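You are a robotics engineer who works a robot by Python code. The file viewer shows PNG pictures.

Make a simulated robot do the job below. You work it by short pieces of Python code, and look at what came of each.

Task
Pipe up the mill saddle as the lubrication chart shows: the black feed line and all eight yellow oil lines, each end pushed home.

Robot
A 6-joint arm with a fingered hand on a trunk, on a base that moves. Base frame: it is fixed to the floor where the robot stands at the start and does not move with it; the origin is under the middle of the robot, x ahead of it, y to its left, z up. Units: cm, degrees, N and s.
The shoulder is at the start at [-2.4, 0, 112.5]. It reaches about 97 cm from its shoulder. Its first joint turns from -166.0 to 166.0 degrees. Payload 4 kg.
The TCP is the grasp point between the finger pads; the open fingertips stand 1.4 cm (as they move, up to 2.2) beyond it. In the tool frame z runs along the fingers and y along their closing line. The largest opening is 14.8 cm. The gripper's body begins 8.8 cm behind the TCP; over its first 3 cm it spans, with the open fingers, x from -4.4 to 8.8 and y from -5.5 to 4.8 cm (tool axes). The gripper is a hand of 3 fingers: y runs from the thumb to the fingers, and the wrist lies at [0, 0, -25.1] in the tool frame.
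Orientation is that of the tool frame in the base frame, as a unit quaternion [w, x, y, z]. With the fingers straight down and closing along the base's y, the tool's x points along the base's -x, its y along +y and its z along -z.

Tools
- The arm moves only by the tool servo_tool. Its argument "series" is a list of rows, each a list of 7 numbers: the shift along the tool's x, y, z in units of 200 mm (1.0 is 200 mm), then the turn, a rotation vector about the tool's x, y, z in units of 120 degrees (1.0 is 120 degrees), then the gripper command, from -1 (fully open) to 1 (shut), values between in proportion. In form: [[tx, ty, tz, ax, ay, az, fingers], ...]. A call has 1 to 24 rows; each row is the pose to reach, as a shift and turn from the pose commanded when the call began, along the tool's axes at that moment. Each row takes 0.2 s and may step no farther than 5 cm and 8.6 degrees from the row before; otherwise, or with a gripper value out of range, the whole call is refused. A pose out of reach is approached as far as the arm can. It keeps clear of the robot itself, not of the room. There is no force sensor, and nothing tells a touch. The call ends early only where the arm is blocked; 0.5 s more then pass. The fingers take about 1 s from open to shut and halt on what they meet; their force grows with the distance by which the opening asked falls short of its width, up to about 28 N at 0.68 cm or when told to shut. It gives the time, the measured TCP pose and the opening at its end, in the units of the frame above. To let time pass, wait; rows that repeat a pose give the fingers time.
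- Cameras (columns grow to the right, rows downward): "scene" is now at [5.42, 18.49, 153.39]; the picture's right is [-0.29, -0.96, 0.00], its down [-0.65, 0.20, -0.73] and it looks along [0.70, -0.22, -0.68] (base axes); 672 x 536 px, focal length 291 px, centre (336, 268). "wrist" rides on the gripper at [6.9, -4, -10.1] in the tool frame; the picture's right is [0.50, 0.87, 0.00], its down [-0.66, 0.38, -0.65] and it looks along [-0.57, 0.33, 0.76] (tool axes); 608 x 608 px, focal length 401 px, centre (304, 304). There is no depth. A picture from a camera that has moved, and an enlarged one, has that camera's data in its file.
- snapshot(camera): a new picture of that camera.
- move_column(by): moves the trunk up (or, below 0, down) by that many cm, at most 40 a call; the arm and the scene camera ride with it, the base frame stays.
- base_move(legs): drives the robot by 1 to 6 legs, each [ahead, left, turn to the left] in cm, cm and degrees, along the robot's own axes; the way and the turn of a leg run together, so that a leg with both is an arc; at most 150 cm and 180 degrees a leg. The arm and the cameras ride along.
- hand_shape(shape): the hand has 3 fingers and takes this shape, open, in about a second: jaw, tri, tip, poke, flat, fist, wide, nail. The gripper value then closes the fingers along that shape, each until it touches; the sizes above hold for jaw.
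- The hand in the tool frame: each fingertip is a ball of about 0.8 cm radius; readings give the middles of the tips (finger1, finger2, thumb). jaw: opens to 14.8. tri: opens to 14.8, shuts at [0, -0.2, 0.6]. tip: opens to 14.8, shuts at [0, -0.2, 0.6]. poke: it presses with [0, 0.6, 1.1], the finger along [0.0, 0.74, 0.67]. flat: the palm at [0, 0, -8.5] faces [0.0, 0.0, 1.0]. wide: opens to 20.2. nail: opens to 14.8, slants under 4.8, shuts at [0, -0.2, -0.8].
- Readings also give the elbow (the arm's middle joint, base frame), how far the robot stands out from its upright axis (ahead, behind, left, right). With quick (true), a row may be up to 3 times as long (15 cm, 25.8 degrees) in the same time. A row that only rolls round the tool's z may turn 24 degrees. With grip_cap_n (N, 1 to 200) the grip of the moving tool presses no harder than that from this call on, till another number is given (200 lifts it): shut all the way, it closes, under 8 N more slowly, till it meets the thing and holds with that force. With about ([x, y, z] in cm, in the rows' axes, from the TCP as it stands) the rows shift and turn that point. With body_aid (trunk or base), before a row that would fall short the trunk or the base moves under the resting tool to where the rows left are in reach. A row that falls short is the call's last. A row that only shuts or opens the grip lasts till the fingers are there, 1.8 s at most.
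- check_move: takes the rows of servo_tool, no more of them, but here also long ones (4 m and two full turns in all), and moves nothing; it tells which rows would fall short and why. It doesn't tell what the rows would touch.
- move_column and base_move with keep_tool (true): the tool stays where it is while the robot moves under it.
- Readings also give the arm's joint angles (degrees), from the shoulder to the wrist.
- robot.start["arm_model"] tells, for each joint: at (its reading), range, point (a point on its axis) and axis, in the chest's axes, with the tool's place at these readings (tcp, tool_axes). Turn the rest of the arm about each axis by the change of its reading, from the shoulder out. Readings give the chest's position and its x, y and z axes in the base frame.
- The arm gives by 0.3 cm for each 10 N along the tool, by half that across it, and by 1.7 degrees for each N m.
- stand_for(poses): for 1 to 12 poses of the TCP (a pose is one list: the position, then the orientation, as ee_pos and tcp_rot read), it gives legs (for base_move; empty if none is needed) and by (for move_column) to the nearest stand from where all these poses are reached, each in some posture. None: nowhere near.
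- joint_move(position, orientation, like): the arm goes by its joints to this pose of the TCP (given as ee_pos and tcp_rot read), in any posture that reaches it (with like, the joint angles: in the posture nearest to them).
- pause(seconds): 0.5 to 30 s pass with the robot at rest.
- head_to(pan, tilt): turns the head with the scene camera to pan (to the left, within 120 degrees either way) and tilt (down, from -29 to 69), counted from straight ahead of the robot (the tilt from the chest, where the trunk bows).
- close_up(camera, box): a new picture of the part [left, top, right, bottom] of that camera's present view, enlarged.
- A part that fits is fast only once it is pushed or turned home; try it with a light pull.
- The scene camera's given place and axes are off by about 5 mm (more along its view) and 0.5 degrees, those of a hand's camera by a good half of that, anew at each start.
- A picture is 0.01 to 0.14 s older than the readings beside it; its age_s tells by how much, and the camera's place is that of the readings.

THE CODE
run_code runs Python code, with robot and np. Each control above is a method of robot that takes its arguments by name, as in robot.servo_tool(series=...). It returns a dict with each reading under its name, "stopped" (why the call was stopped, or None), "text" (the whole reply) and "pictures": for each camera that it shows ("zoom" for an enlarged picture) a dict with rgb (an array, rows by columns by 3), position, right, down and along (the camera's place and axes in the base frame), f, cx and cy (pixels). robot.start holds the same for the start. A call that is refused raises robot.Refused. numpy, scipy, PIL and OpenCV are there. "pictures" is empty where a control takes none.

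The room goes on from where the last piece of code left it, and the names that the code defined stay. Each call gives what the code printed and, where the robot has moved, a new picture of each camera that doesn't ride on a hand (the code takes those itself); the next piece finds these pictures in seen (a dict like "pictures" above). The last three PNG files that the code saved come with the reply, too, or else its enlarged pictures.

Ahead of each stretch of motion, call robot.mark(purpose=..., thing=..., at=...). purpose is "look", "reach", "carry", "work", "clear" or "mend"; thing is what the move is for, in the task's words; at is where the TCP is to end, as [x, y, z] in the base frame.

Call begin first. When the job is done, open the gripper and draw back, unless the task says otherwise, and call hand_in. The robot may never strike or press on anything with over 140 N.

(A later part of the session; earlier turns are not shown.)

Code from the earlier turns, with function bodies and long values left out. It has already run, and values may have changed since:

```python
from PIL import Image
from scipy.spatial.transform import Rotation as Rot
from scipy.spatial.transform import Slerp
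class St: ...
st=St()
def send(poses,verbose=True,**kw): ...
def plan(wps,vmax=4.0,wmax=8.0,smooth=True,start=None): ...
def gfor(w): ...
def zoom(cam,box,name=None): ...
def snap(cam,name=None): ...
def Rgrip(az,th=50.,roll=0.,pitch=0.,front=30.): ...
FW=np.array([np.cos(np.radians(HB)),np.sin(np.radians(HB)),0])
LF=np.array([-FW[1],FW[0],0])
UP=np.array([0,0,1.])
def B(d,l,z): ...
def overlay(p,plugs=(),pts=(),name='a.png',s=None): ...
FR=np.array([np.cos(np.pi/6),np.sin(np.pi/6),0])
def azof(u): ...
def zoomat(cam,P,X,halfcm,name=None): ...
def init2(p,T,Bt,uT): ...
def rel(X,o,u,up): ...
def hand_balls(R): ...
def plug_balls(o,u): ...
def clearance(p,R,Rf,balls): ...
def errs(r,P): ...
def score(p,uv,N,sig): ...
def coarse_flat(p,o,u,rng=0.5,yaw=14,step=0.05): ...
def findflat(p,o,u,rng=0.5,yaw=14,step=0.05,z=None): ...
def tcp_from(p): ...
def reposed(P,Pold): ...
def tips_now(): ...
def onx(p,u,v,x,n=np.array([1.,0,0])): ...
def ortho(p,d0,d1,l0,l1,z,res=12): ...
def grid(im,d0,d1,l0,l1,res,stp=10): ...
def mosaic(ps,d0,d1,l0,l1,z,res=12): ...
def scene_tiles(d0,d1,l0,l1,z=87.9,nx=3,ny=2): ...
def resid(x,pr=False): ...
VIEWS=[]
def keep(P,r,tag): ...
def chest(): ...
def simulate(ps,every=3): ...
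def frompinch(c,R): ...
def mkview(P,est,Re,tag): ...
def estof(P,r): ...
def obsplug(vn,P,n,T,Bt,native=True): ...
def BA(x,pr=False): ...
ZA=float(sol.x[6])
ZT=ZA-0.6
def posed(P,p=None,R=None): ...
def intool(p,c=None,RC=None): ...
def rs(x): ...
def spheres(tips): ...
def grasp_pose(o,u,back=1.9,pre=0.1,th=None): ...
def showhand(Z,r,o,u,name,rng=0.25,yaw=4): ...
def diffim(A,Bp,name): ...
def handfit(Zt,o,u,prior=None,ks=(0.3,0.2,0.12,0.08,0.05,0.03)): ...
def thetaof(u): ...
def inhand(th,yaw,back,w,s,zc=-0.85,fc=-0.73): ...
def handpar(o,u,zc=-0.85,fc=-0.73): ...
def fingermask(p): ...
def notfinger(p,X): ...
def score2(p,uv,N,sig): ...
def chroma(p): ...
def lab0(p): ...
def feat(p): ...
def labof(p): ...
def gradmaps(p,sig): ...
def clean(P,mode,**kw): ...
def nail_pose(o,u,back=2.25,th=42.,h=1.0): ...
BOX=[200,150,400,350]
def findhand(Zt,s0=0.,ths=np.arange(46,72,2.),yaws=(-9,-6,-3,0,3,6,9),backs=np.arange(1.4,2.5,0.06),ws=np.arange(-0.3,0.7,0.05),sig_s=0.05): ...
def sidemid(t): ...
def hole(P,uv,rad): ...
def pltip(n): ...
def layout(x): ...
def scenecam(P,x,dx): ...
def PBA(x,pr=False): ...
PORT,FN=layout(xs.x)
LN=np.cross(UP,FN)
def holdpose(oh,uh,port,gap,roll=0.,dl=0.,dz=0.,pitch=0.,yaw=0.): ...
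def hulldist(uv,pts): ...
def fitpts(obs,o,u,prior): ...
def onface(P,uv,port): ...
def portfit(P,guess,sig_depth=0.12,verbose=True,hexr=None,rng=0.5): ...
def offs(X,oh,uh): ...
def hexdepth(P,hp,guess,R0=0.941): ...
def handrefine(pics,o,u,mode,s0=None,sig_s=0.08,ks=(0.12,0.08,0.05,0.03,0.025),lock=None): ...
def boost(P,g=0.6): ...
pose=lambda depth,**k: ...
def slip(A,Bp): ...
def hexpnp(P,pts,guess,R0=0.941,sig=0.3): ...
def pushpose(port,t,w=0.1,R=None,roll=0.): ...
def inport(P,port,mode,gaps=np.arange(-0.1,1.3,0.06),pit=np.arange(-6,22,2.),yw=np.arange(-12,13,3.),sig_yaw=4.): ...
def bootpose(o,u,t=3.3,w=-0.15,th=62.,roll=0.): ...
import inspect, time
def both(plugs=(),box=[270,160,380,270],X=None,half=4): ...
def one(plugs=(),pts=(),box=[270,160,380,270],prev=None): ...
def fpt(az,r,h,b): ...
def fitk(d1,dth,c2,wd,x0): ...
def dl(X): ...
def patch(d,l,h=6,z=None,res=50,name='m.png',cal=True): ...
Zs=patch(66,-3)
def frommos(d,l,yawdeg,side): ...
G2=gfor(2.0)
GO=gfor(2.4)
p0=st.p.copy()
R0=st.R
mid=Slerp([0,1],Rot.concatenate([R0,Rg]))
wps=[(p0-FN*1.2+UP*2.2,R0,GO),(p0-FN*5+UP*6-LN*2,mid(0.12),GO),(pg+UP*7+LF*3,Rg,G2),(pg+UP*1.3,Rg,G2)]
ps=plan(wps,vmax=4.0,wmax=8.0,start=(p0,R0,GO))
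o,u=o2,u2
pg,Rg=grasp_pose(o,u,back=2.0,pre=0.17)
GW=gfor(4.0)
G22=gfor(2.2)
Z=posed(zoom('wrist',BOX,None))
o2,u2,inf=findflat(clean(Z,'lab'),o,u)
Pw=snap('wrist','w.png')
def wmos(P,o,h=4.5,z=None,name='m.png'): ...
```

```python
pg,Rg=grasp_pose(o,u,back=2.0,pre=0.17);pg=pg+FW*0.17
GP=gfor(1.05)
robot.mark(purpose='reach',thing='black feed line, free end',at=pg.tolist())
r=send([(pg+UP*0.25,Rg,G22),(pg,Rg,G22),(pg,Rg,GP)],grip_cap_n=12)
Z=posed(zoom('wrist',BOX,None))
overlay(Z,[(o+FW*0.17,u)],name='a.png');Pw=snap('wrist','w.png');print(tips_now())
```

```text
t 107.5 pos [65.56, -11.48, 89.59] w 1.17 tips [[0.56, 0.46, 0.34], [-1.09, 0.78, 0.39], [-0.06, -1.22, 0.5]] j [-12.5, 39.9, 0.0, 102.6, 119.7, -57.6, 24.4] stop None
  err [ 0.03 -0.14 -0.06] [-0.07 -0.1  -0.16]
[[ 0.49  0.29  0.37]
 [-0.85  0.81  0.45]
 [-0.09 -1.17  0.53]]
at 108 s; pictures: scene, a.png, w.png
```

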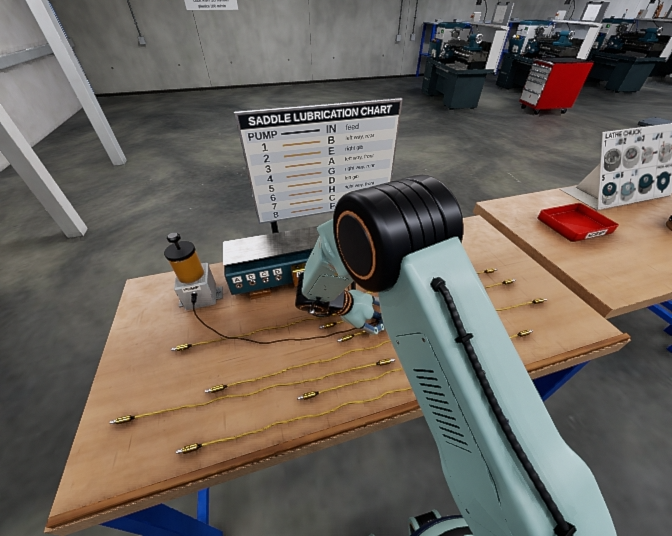

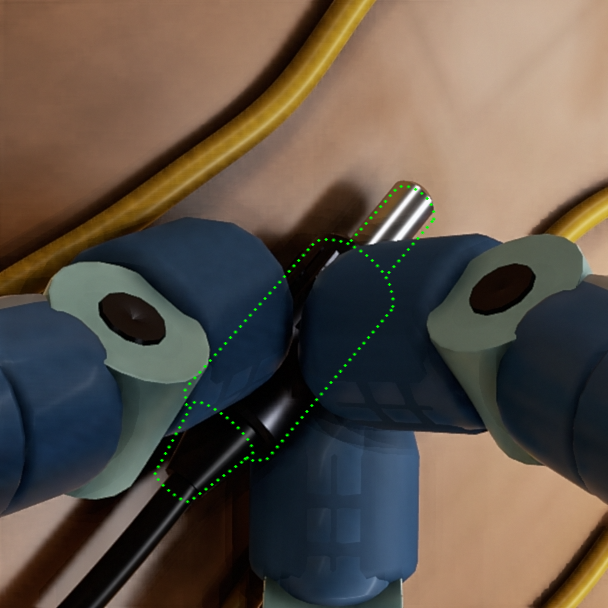

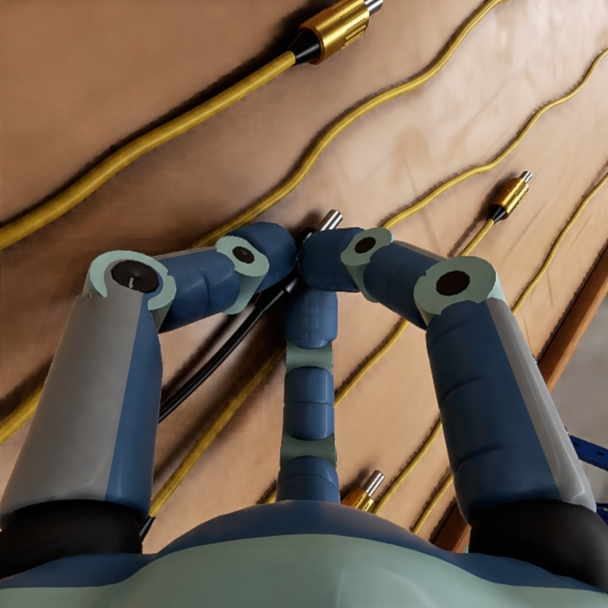

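```python
def tipsrel(o,u,r=None):
    t=tips_now();a=rel(st.p+st.R.apply(t),o,u,UP);print('tips(t,l,w)',np.round(a,2).tolist(),'half',round(np.linalg.norm(t[1]-t[2])/2,2),'R1',round(t[0]@FR,2));return a
oo=o+FW*0.17
tipsrel(oo,u)
r=send([(pg,Rg,GP)],grip_cap_n=8)
time.sleep(0.3)
tipsrel(oo,u)
Z=posed(zoom('wrist',BOX,None));overlay(Z,[(oo,u)],name='a.png')
```

```text
tips(t,l,w) [[-1.2, -0.01, 1.15], [-1.76, -1.13, 0.45], [-1.93, 0.97, 0.15]] half 1.06 R1 0.57
t 108.3 pos [65.54, -11.47, 89.64] w 0.98 tips [[0.53, 0.33, 0.3], [-0.82, 0.86, 0.55], [-0.06, -1.22, 0.5]] j [-12.5, 39.9, 0.0, 102.6, 119.8, -57.7, 24.3] stop None
  err [ 0.01 -0.13 -0.01] [-0.18 -0.1  -0.33]
tips(t,l,w) [[-1.2, -0.01, 1.25], [-1.66, -1.22, 0.45], [-1.93, 0.97, 0.15]] half 1.11 R1 0.64
at 108 s; pictures: scene, a.png
```

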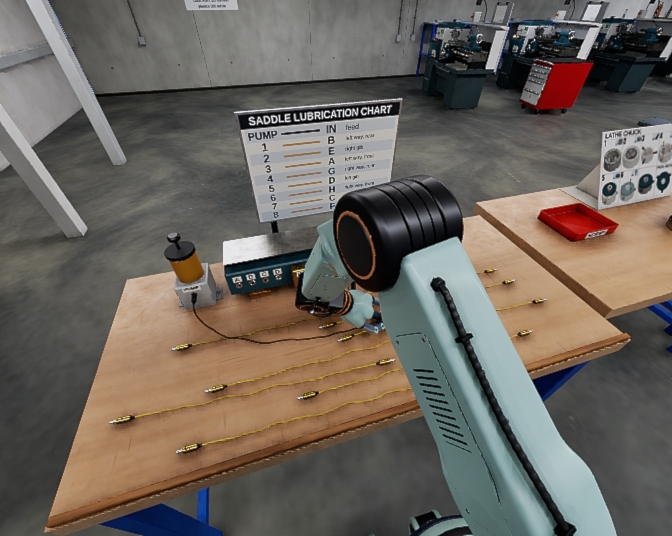

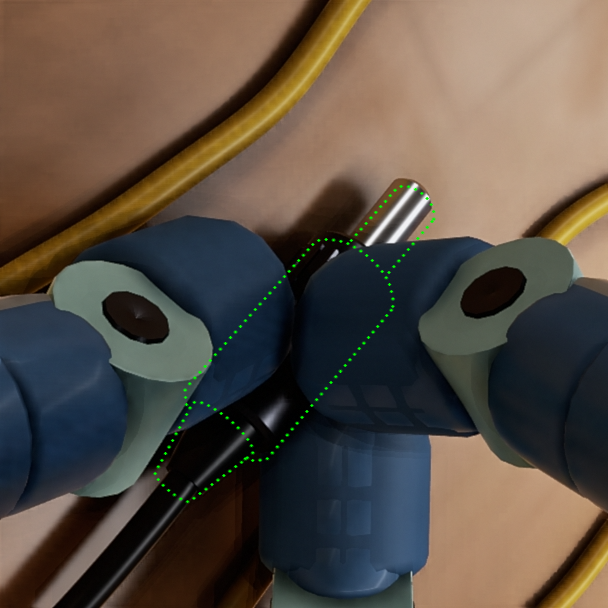

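```python
TH=58.
pg58,Rg58=grasp_pose(oo,u,back=1.95,pre=0.17)
mid=Slerp([0,1],Rot.concatenate([Rg,Rg58]))
robot.mark(purpose='mend',thing='black feed line, free end (sweep the hoses aside)',at=(pg58+UP*0.7).tolist())
G24=gfor(2.4)
r=send([(pg+UP*0.4,Rg,gfor(3.5)),(pg+UP*0.9,Rg,gfor(6.2)),(pg+UP*0.95,Rg,gfor(6.2)),((pg+pg58)/2+UP*1.3,mid(0.5),G24),(pg58+UP*1.0,Rg58,G24),(pg58+UP*0.8,Rg58,G24)],grip_cap_n=200)
Z=posed(zoom('wrist',BOX,None))
o2,u2,inf=findflat(clean(Z,'lab'),oo,u,rng=0.25,yaw=6);print(dl(o2),azof(u2),inf)
overlay(Z,[(o2,u2)],name='a.png');Pw=snap('wrist',None);wmos(posed(Pw),o2-u2*2,h=5.5)
```

```text
t 109.9 pos [65.43, -11.21, 90.49] w 2.3 tips [[1.69, 0.96, 0.62], [-1.68, 0.97, 0.58], [0.06, -2.0, 0.55]] j [-16.0, 44.6, 0.0, 100.4, 113.9, -68.4, 31.1] stop None
  err [-0.11 -0.02  0.03] [ 0.12  0.08 -0.31]
[66.67 -4.75 88.64] -90.98915318658112 {'n': 180, 'good': 97, 'rms': 0.006728618237200039, 'score': 0.343}
at 110 s; pictures: scene, a.png, m.png
```

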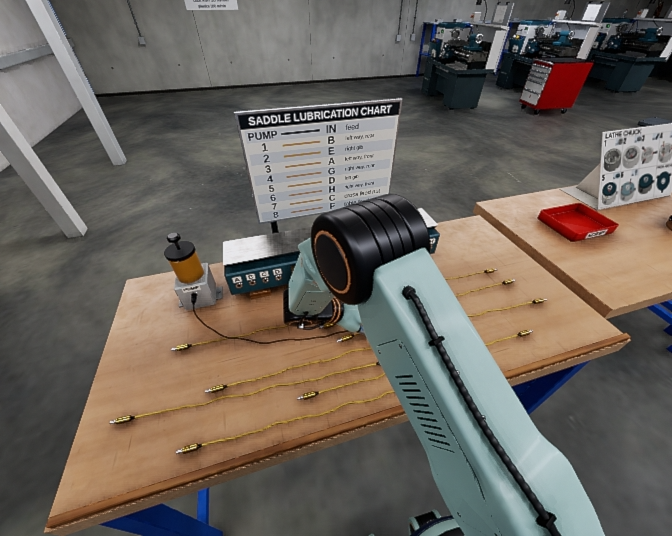

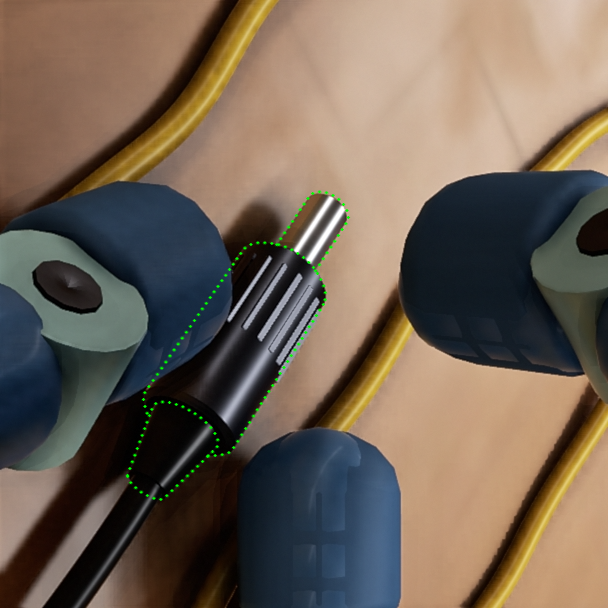

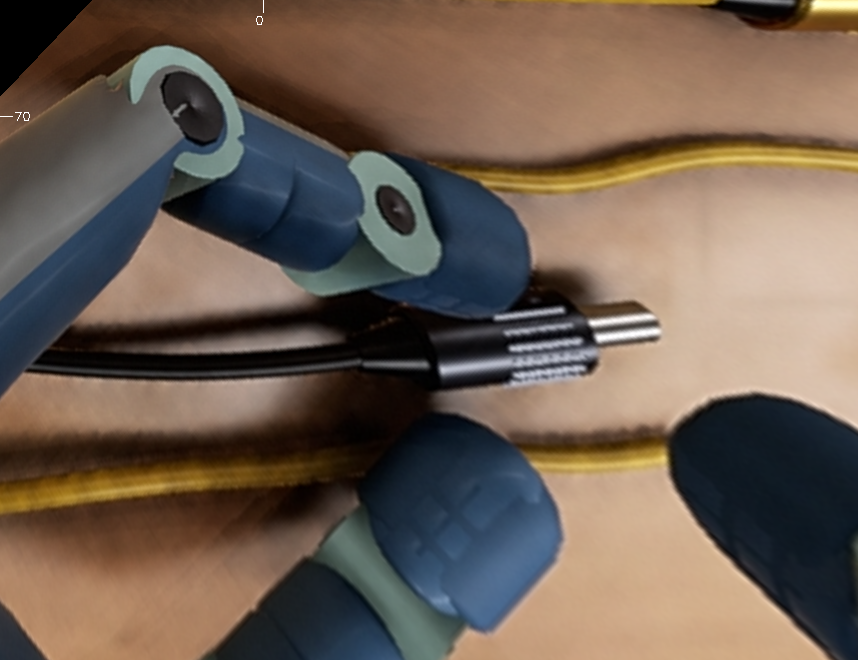

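```python
o,u=o2,u2
def tippose(c,az,th,w,h):
    """side tips' middle over the bench point c with their underside h above the bench, at opening w"""
    R=Rgrip(az,th);c=np.array([c[0],c[1],ZT+0.8+h]);return c-R.apply(-(w/2+0.8)/2*FR+[0,0,0.58]),R,gfor(w)
az=azof(u);c=o+u*1.1+FW*-0.05
A1=tippose(c-u*1.5,az,51,2.4,1.0);A2=tippose(c,az,44,1.2,1.0);A3=tippose(c,az,44,1.2,0.3);A4=tippose(c,az,44,1.2,-0.08)
robot.mark(purpose='mend',thing='black feed line, free end (sweep the hoses aside)',at=A4[0].tolist())
r=send([A1,(A2[0],A2[1],A1[2]),A2,A3,A4])
print(tipsrel(o,u))
Pw=snap('wrist','w.png');wmos(posed(Pw),o-u*1,h=5.5)
```

```text
t 112.0 pos [65.33, -14.62, 89.8] w 1.02 tips [[1.04, 0.62, 0.53], [-1.08, 0.71, 0.61], [-0.01, -1.23, 0.48]] j [-8.2, 38.5, 0.0, 103.9, 118.3, -53.5, 21.2] stop None
  err [-0.1  -0.13  0.13] [ 0.06  0.26 -0.16]
tips(t,l,w) [[2.5, -0.06, 1.47], [1.22, -1.28, 0.16], [1.08, 0.92, 0.26]] half 1.1 R1 1.24
[[ 2.5  -0.06  1.47]
 [ 1.22 -1.28  0.16]
 [ 1.08  0.92  0.26]]
at 112 s; pictures: scene, w.png, m.png
```

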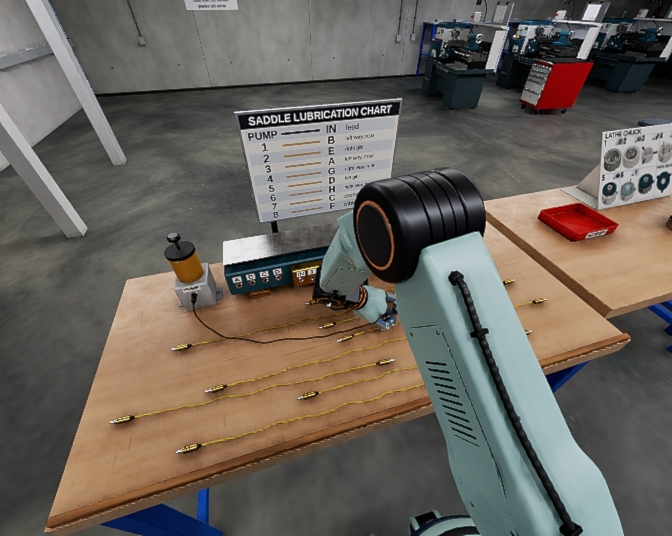

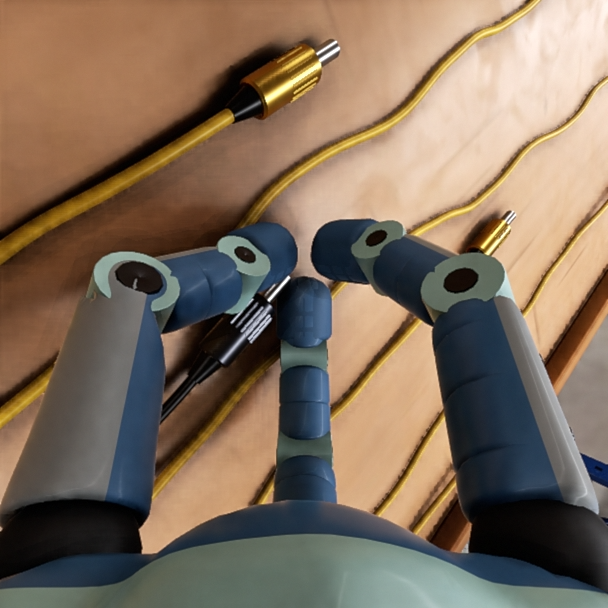

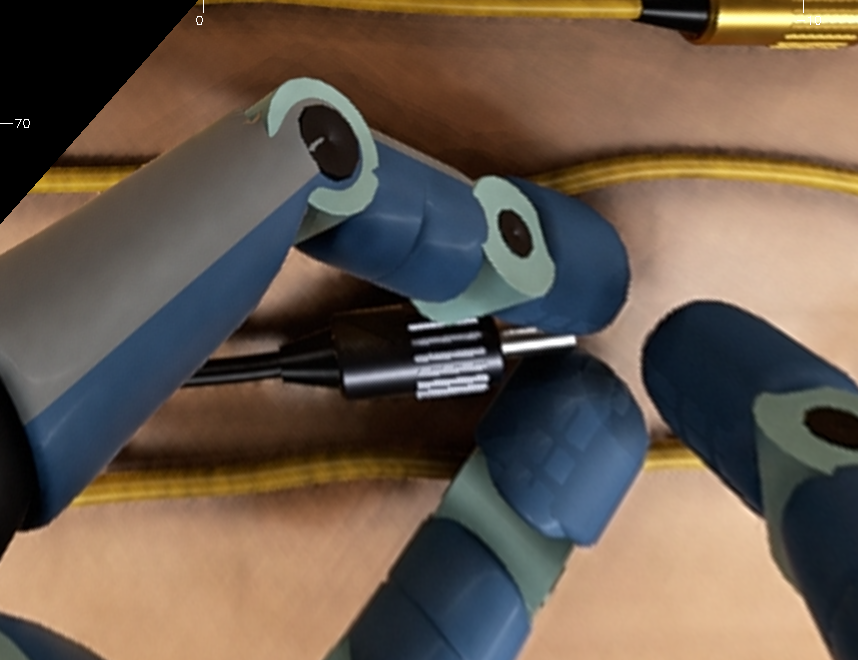

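```python
pa,Ra,_=A4
r=send([(pa,Ra,gfor(3.2)),(pa+UP*0.25,Ra,gfor(5.6)),(pa+UP*0.6,Ra,gfor(5.6))])
tipsrel(o,u)
Pw=snap('wrist','w.png');wmos(posed(Pw),o-u*1,h=5.5)
```

```text
t 113.9 pos [65.38, -14.57, 90.56] w 5.74 tips [[3.11, 1.77, 0.71], [-3.06, 2.01, 0.63], [0.02, -3.47, 0.55]] j [-8.3, 37.4, 0.0, 104.5, 118.4, -53.6, 21.2] stop None
  err [-0.05 -0.08  0.29] [-0.1  -0.27 -0.28]
tips(t,l,w) [[4.19, -0.13, 3.67], [0.36, -3.29, -0.04], [0.25, 2.9, 0.06]] half 3.1 R1 3.57
at 114 s; pictures: scene, w.png, m.png
```

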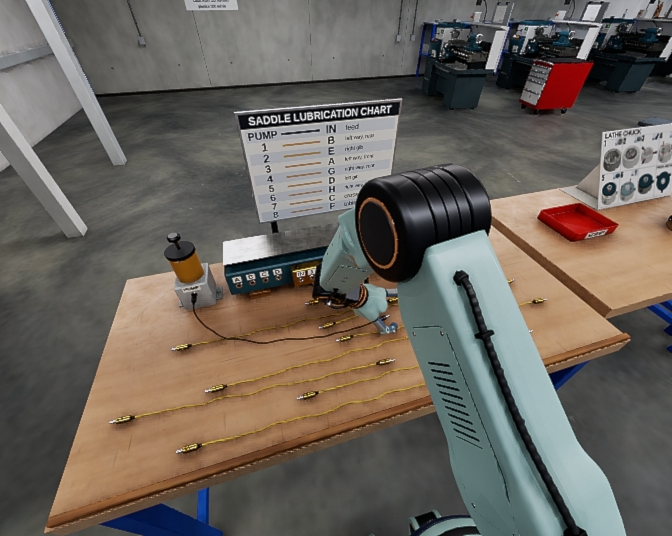

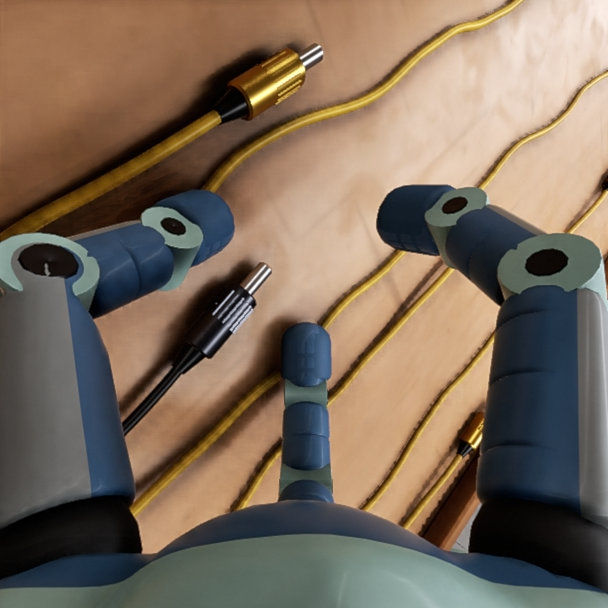

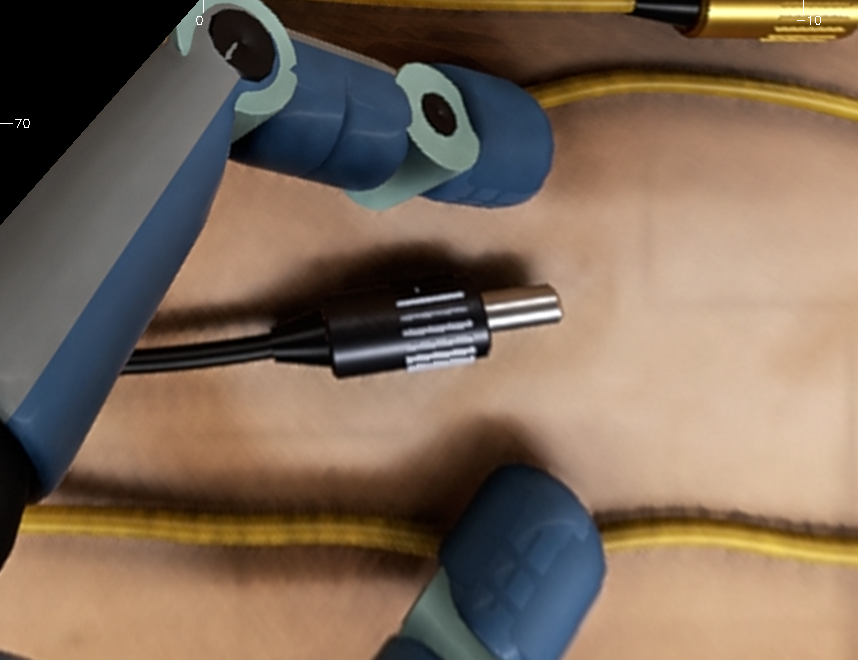

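```python
pg58,Rg58=grasp_pose(o,u,back=1.95,pre=0.17)
mid=Slerp([0,1],Rot.concatenate([Ra,Rg58]))
robot.mark(purpose='reach',thing='black feed line, free end',at=(pg58+UP*0.8).tolist())
g5=gfor(5.6)
r=send([(pa+UP*1.5,Ra,g5),(pa*0.7+pg58*0.3+UP*1.8,mid(0.35),g5),(pa*0.3+pg58*0.7+UP*1.6,mid(0.75),G24),(pg58+UP*1.1,Rg58,G24),(pg58+UP*0.8,Rg58,G24)])
Z=posed(zoom('wrist',BOX,None))
o2,u2,inf=findflat(clean(Z,'lab'),o,u,rng=0.25,yaw=6);print(dl(o2),azof(u2),inf)
overlay(Z,[(o2,u2)],name='a.png');Pw=snap('wrist',None);wmos(posed(Pw),o2-u2*2,h=5.5)
```

```text
t 115.4 pos [65.69, -11.07, 90.53] w 2.36 tips [[1.25, 0.66, 0.41], [-1.27, 0.74, 0.34], [-0.07, -1.74, 0.41]] j [-16.2, 44.5, 0.0, 100.7, 113.4, -68.0, 30.9] stop None
  err [0.16 0.22 0.07] [ 0.2  -0.02 -0.28]
[66.74 -4.85 88.65] -89.38700257141497 {'n': 180, 'good': 91, 'rms': 0.007842378883529497, 'score': 0.329}
at 115 s; pictures: scene, a.png, m.png
```

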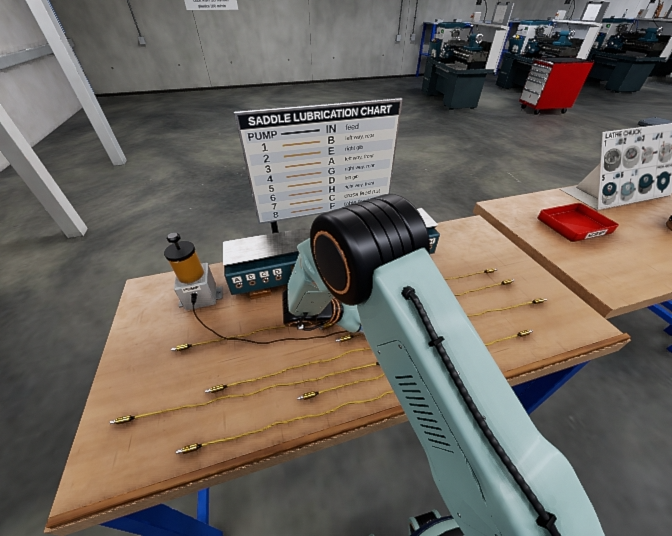

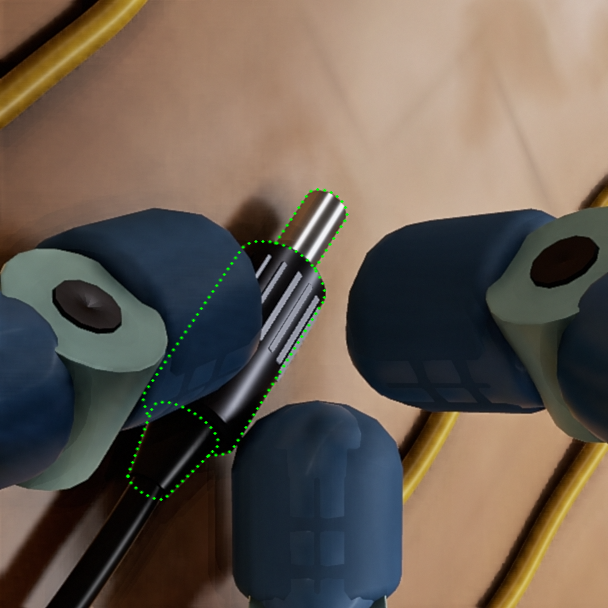

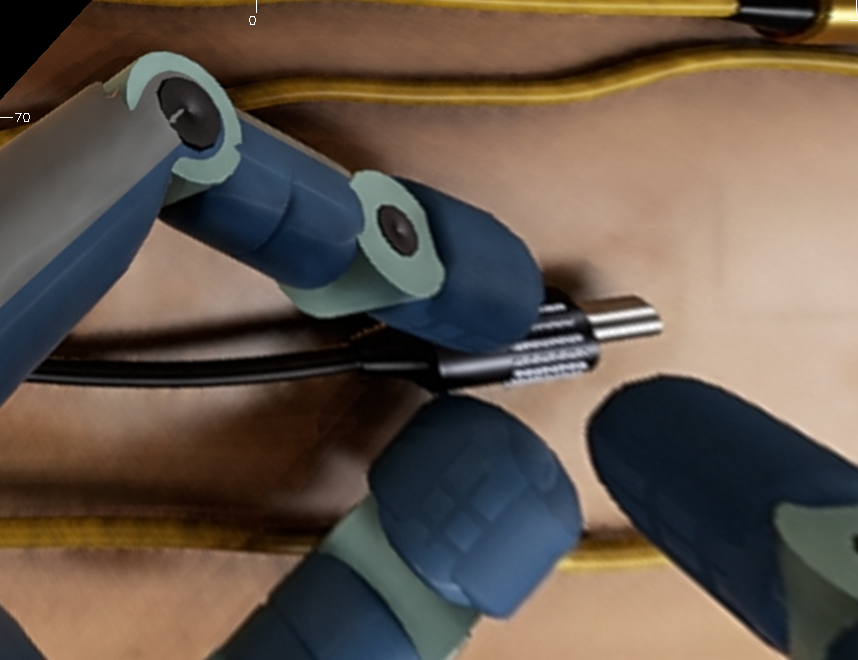

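```python
o,u=o2,u2
pg,Rg=grasp_pose(o,u,back=1.95,pre=0.17)
G28=gfor(2.8);GP=gfor(1.05)
robot.mark(purpose='reach',thing='black feed line, free end',at=pg.tolist())
r=send([(pg+UP*0.8,Rg,G28),(pg+UP*0.3,Rg,G28),(pg,Rg,G28),(pg,Rg,GP)],grip_cap_n=10)
tipsrel(o,u)
Z=posed(zoom('wrist',BOX,None));overlay(Z,[(o,u)],name='a.png')
```

```text
t 117.5 pos [65.58, -11.25, 89.84] w 1.06 tips [[0.56, 0.2, 0.16], [-0.6, 0.88, 0.48], [-0.05, -1.01, 0.44]] j [-16.0, 44.8, 0.0, 102.1, 111.4, -66.7, 32.2] stop None
  err [0.04 0.15 0.18] [ 0.24  0.13 -0.25]
tips(t,l,w) [[-1.61, 0.05, 1.35], [-1.72, -1.14, 0.75], [-1.9, 0.86, 0.35]] half 1.02 R1 0.51
at 117 s; pictures: scene, a.png
```

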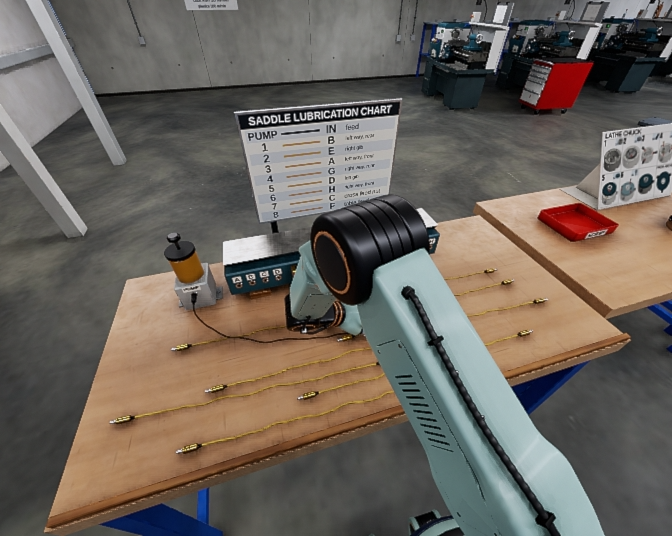

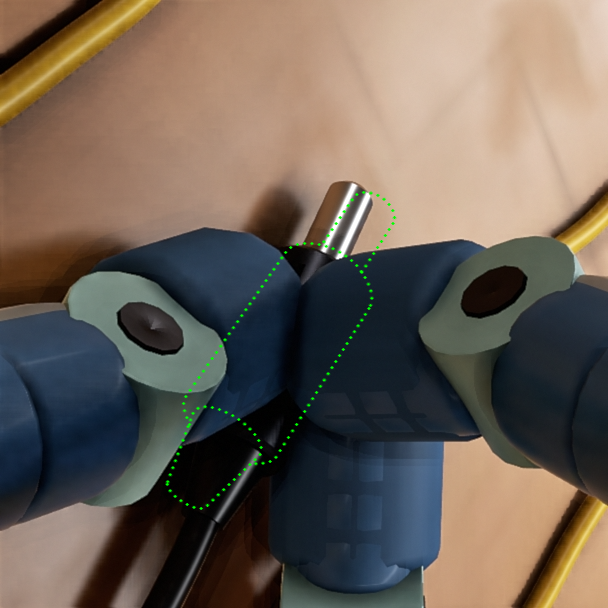

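```python
Pw=snap('wrist','w.png');wmos(posed(Pw,st.p+np.array([0.04,0.15,0.18])),o-u*2,h=5.5)
Ps=snap('scene');Zs=zoomat('scene',Ps,o-u*2,6,'s.png')
print(r['text'])
for v in VIEWS[-8:]: print(v['tag'],v['cmd'].round(2),(v['est']-v['cmd']).round(2))
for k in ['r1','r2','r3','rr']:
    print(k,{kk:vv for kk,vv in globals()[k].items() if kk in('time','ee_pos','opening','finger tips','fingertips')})
print(r.keys())
```

```text
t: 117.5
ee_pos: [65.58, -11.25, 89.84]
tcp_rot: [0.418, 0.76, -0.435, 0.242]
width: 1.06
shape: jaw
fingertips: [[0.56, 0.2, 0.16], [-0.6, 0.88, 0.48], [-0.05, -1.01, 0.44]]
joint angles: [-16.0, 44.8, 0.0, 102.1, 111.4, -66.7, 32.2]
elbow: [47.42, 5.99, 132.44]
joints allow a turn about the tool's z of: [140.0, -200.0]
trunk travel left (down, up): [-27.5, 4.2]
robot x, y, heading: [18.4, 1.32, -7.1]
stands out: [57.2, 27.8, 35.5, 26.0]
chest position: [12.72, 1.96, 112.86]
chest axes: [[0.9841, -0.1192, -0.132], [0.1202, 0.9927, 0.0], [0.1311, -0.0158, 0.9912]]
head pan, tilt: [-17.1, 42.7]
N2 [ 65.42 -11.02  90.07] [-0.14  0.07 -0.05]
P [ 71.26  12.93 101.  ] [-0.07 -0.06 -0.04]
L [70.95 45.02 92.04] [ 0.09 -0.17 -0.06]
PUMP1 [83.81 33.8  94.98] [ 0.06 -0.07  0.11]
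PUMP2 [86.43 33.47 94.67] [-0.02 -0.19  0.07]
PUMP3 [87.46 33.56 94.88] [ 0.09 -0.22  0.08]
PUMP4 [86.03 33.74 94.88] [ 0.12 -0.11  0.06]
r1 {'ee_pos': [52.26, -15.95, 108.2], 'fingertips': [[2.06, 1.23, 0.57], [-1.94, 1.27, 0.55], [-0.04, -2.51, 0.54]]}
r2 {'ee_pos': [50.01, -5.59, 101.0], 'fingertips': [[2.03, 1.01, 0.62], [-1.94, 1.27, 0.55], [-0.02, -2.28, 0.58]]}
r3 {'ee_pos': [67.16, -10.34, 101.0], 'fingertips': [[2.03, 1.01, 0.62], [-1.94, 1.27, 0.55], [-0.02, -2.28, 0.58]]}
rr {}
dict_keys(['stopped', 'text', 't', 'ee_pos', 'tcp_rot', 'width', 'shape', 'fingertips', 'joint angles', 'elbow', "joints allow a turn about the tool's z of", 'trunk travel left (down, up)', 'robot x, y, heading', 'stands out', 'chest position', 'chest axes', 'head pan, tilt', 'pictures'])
at 117 s; pictures: w.png, m.png, s.png
```

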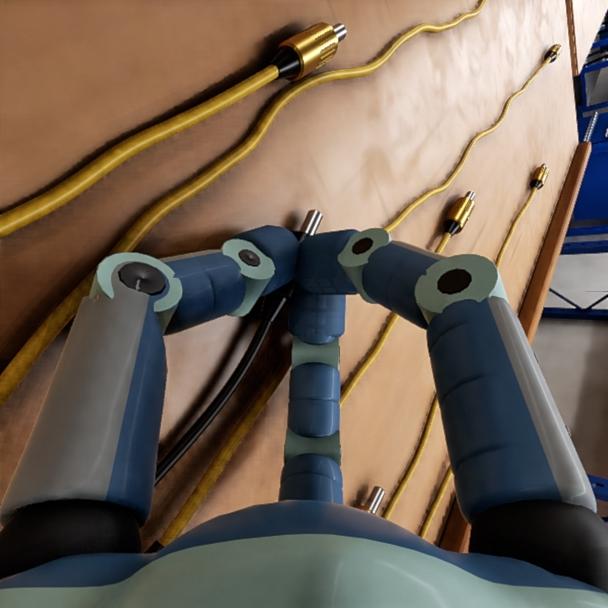

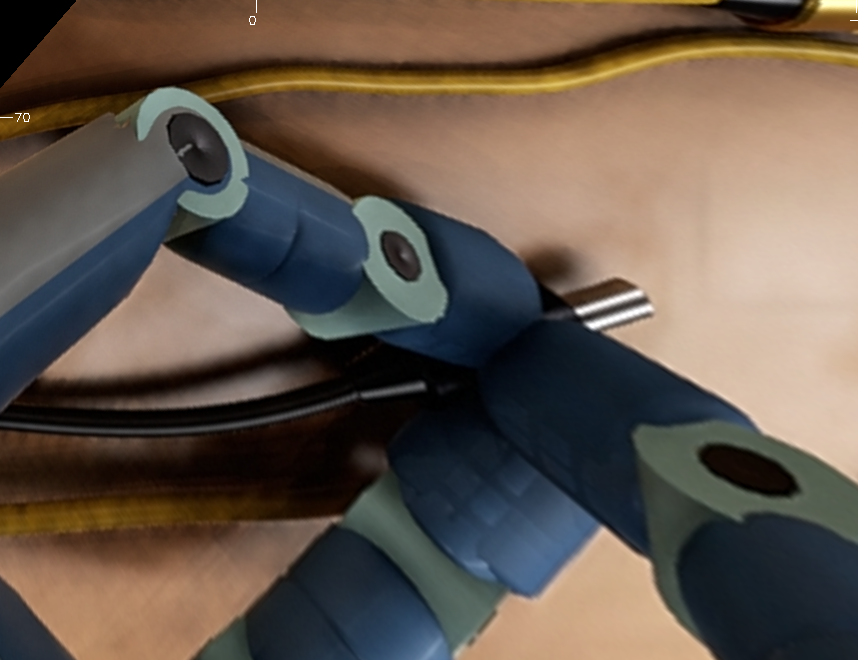

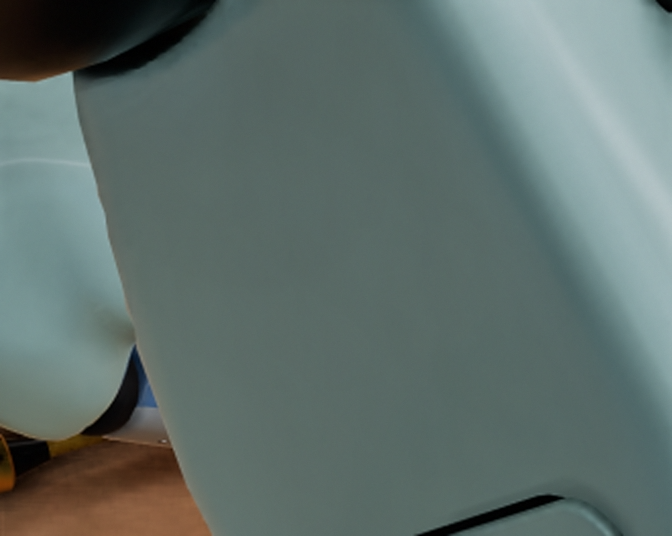

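```python
robot.mark(purpose='mend',thing='black feed line, free end (sweep the near hose aside)',at=(pg+UP*0.85-FW*1.7).tolist())
g6=gfor(6.0)
r=send([(pg+UP*0.1,Rg,gfor(3.2)),(pg+UP*0.45-FW*0.5,Rg,g6),(pg+UP*0.8-FW*1.2,Rg,g6),(pg+UP*0.85-FW*1.7,Rg,g6),(pg+UP*1.9-FW*1.6,Rg,g6),(pg+UP*2.0-FW*0.7,Rg,g6),(pg+UP*1.6,Rg,gfor(2.6)),(pg+UP*1.0,Rg,gfor(2.6))],grip_cap_n=200)
Z=posed(zoom('wrist',BOX,None))
o2,u2,inf=findflat(clean(Z,'lab'),o,u,rng=0.6,yaw=18);print(dl(o2),azof(u2),inf)
overlay(Z,[(o2,u2)],name='a.png');Pw=snap('wrist',None);wmos(posed(Pw),o2-u2*2,h=6.5)
```

```text
t 120.2 pos [65.48, -11.43, 90.9] w 4.43 tips [[1.85, 1.12, 0.57], [-1.91, 1.12, 0.57], [-0.06, -3.7, 0.46]] j [-16.0, 43.5, 0.0, 102.5, 111.5, -66.9, 31.7] stop None
  err [-0.06 -0.03  0.24] [ 0.02 -0.24 -0.29]
[67.21 -4.17 88.64] -87.57400626495739 {'n': 182, 'good': 41, 'rms': 0.007019263312089003, 'score': 0.332}
at 121 s; pictures: scene, a.png, m.png
```

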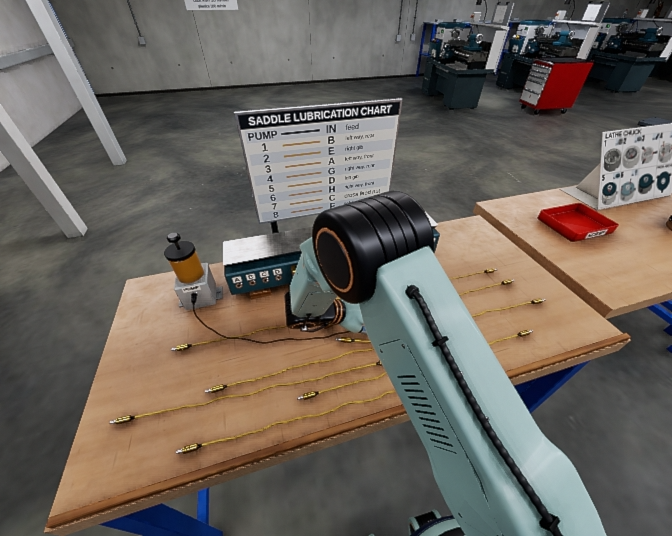

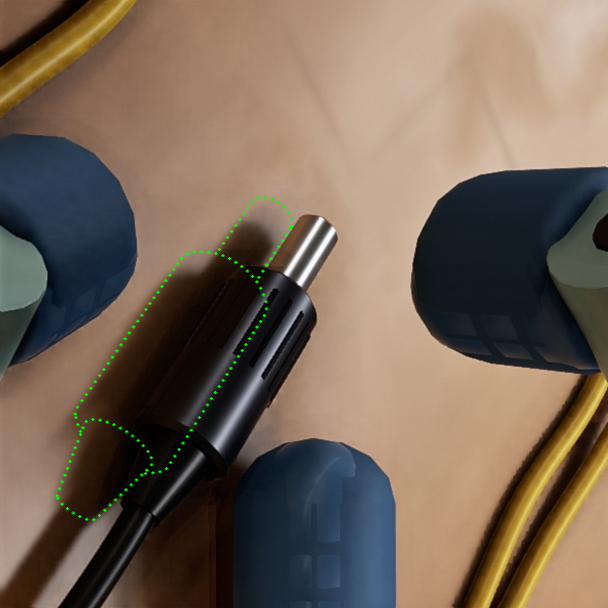

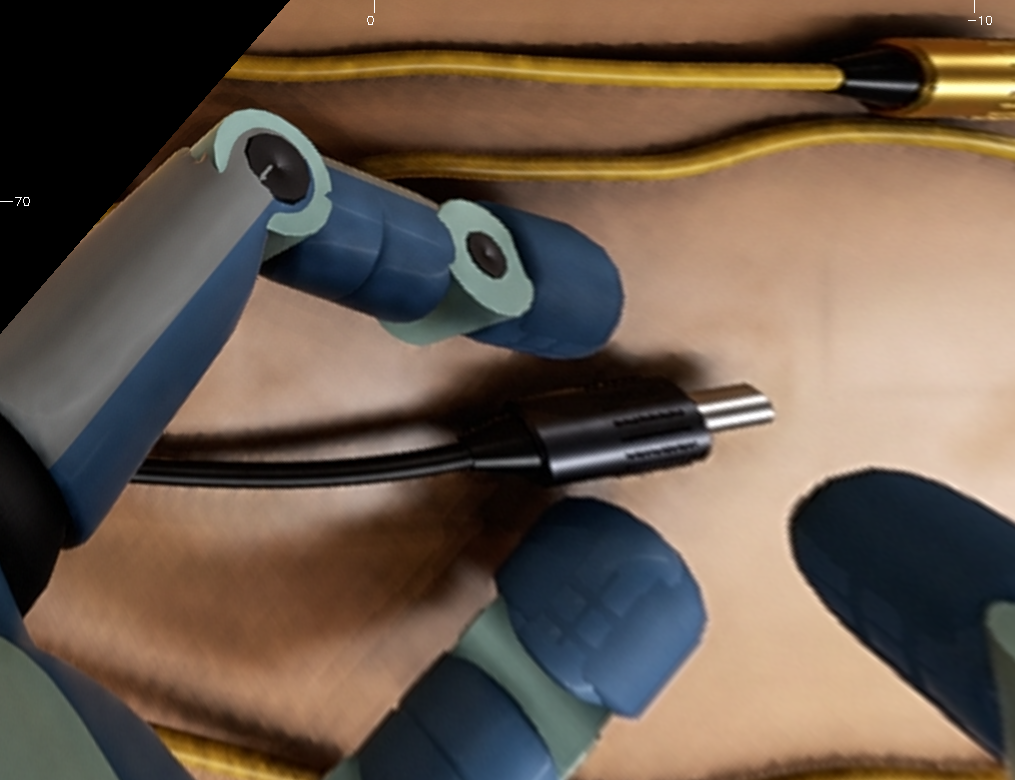

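```python
r=send([(pg+UP*1.7,Rg,gfor(2.6)),(pg+UP*1.7,Rg,gfor(2.6))])
time.sleep(0.3);print(tips_now())
Z=posed(zoom('wrist',BOX,None))
oi_,ui_=B(66.45,-4.95,ZA),Rot.from_euler('z',10,degrees=True).apply(-LF)
o2,u2,inf=findflat(clean(Z,'lab'),oi_,ui_,rng=0.25,yaw=6);print(dl(o2),azof(u2),inf)
overlay(Z,[(o2,u2)],name='a.png')
```

```text
t 121.5 pos [65.55, -11.48, 91.2] w 2.66 tips [[1.67, 0.96, 0.53], [-1.78, 0.94, 0.58], [-0.02, -2.03, 0.53]] j [-16.0, 42.8, 0.0, 102.7, 111.9, -67.1, 30.8] stop None
  err [ 0.01 -0.08 -0.16] [ 0.24  0.13 -0.25]
[[ 1.65  1.02  0.56]
 [-1.82  1.07  0.51]
 [-0.05 -1.95  0.55]]
[66.61 -4.75 88.65] -87.54624053037139 {'n': 182, 'good': 91, 'rms': 0.008012008284616299, 'score': 0.353}
at 122 s; pictures: scene, a.png
```

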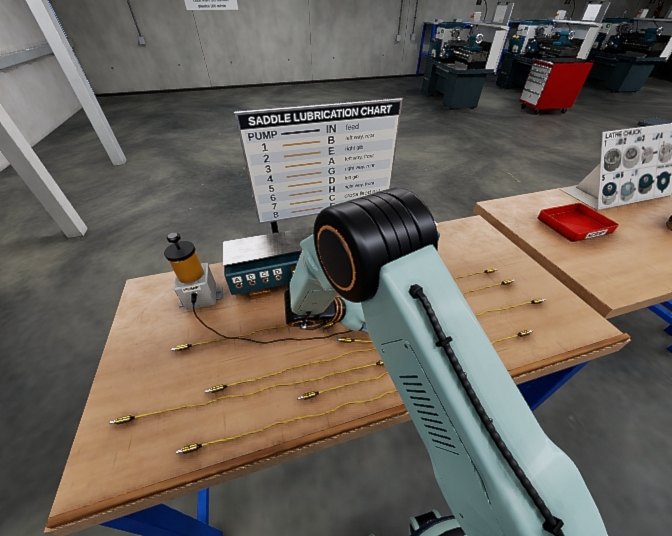

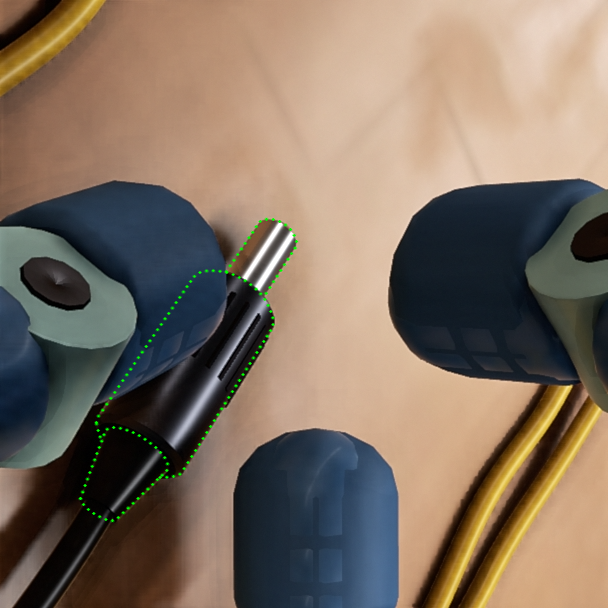

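```python
o,u=o2+FW*0.06+LF*0.06,u2
pg,Rg=grasp_pose(o,u,back=1.95,pre=0.17)
G26=gfor(2.6)
robot.mark(purpose='reach',thing='black feed line, free end',at=pg.tolist())
r=send([(pg+UP*0.8,Rg,G26),(pg+UP*0.25,Rg,G26),(pg,Rg,G26),(pg,Rg,GP)],grip_cap_n=9)
tipsrel(o,u)
Z=posed(zoom('wrist',BOX,None));overlay(Z,[(o,u)],name='a.png')
```

```text
t 123.0 pos [65.4, -11.25, 89.66] w 1.61 tips [[1.26, 0.66, 0.56], [-1.23, 0.92, 0.44], [0.05, -1.42, 0.47]] j [-16.3, 44.2, 0.0, 103.9, 109.1, -65.6, 33.5] stop None
  err [-0.02 -0.02  0.  ] [ 0.02 -0.15 -0.07]
tips(t,l,w) [[-1.44, 0.05, 1.45], [-1.89, -1.23, 0.45], [-1.99, 1.08, 0.25]] half 1.16 R1 0.68
at 123 s; pictures: scene, a.png
```

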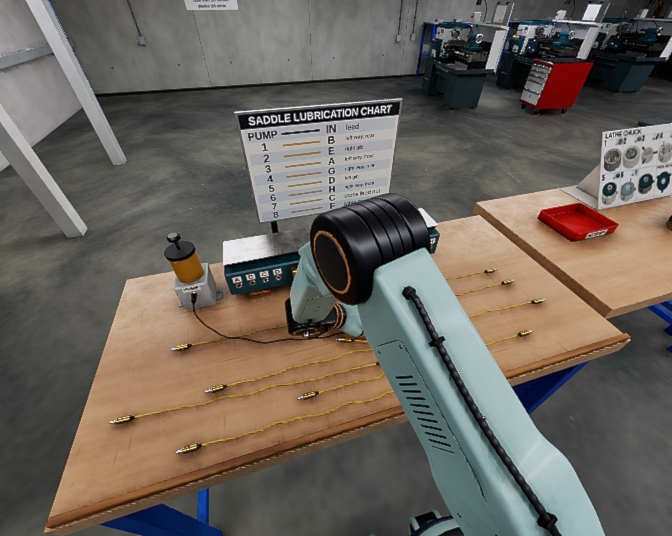

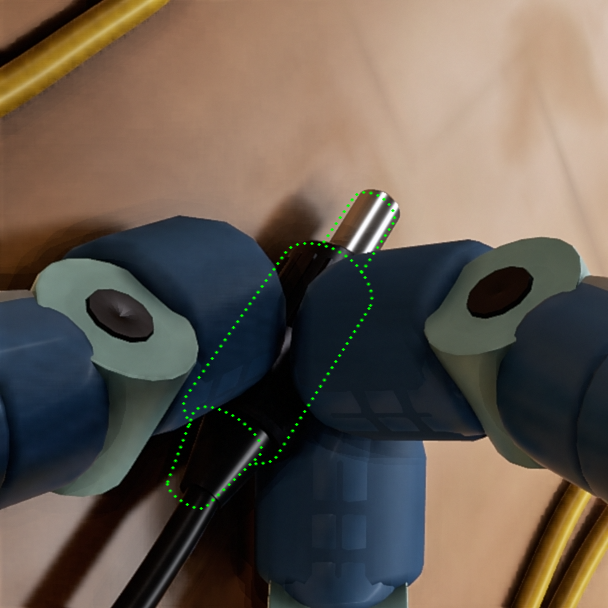

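```python
print([(v['tag'],np.asarray(v['P']['rgb']).shape,round(v['P']['f'])) for v in VIEWS])
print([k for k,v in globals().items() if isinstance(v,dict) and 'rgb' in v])
ims=[np.asarray(v['P']['rgb']).astype(np.uint8) for v in VIEWS[-4:-1]]
Pw=snap('wrist');ims.append(np.asarray(Pw['rgb']).astype(np.uint8))
Image.fromarray(np.vstack([np.hstack(ims[:2]),np.hstack(ims[2:])])).save('a.png');tipsrel(o,u)
```

```text
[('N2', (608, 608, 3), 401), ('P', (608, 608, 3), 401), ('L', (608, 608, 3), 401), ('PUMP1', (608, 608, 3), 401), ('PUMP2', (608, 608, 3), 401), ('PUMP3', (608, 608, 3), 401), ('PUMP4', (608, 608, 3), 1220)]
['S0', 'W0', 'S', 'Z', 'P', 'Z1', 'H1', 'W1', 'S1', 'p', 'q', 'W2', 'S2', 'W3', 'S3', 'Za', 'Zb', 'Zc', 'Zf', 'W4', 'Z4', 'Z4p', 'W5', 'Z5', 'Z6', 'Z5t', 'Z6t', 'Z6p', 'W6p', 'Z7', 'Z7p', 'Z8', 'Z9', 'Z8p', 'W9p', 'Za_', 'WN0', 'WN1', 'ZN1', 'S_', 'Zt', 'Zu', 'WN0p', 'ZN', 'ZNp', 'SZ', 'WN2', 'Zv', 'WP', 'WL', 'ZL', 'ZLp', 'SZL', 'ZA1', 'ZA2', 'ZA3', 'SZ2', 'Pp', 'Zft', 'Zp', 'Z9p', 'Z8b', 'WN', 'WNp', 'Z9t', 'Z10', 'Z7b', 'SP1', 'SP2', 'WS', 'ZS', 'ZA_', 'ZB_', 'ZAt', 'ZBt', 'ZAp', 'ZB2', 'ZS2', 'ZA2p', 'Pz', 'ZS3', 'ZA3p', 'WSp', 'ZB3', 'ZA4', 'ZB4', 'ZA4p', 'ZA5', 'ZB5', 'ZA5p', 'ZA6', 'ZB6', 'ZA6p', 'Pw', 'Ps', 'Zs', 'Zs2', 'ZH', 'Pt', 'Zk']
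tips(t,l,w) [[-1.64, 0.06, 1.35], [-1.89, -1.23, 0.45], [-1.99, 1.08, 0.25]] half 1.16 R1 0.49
at 123 s; pictures: scene, a.png
```

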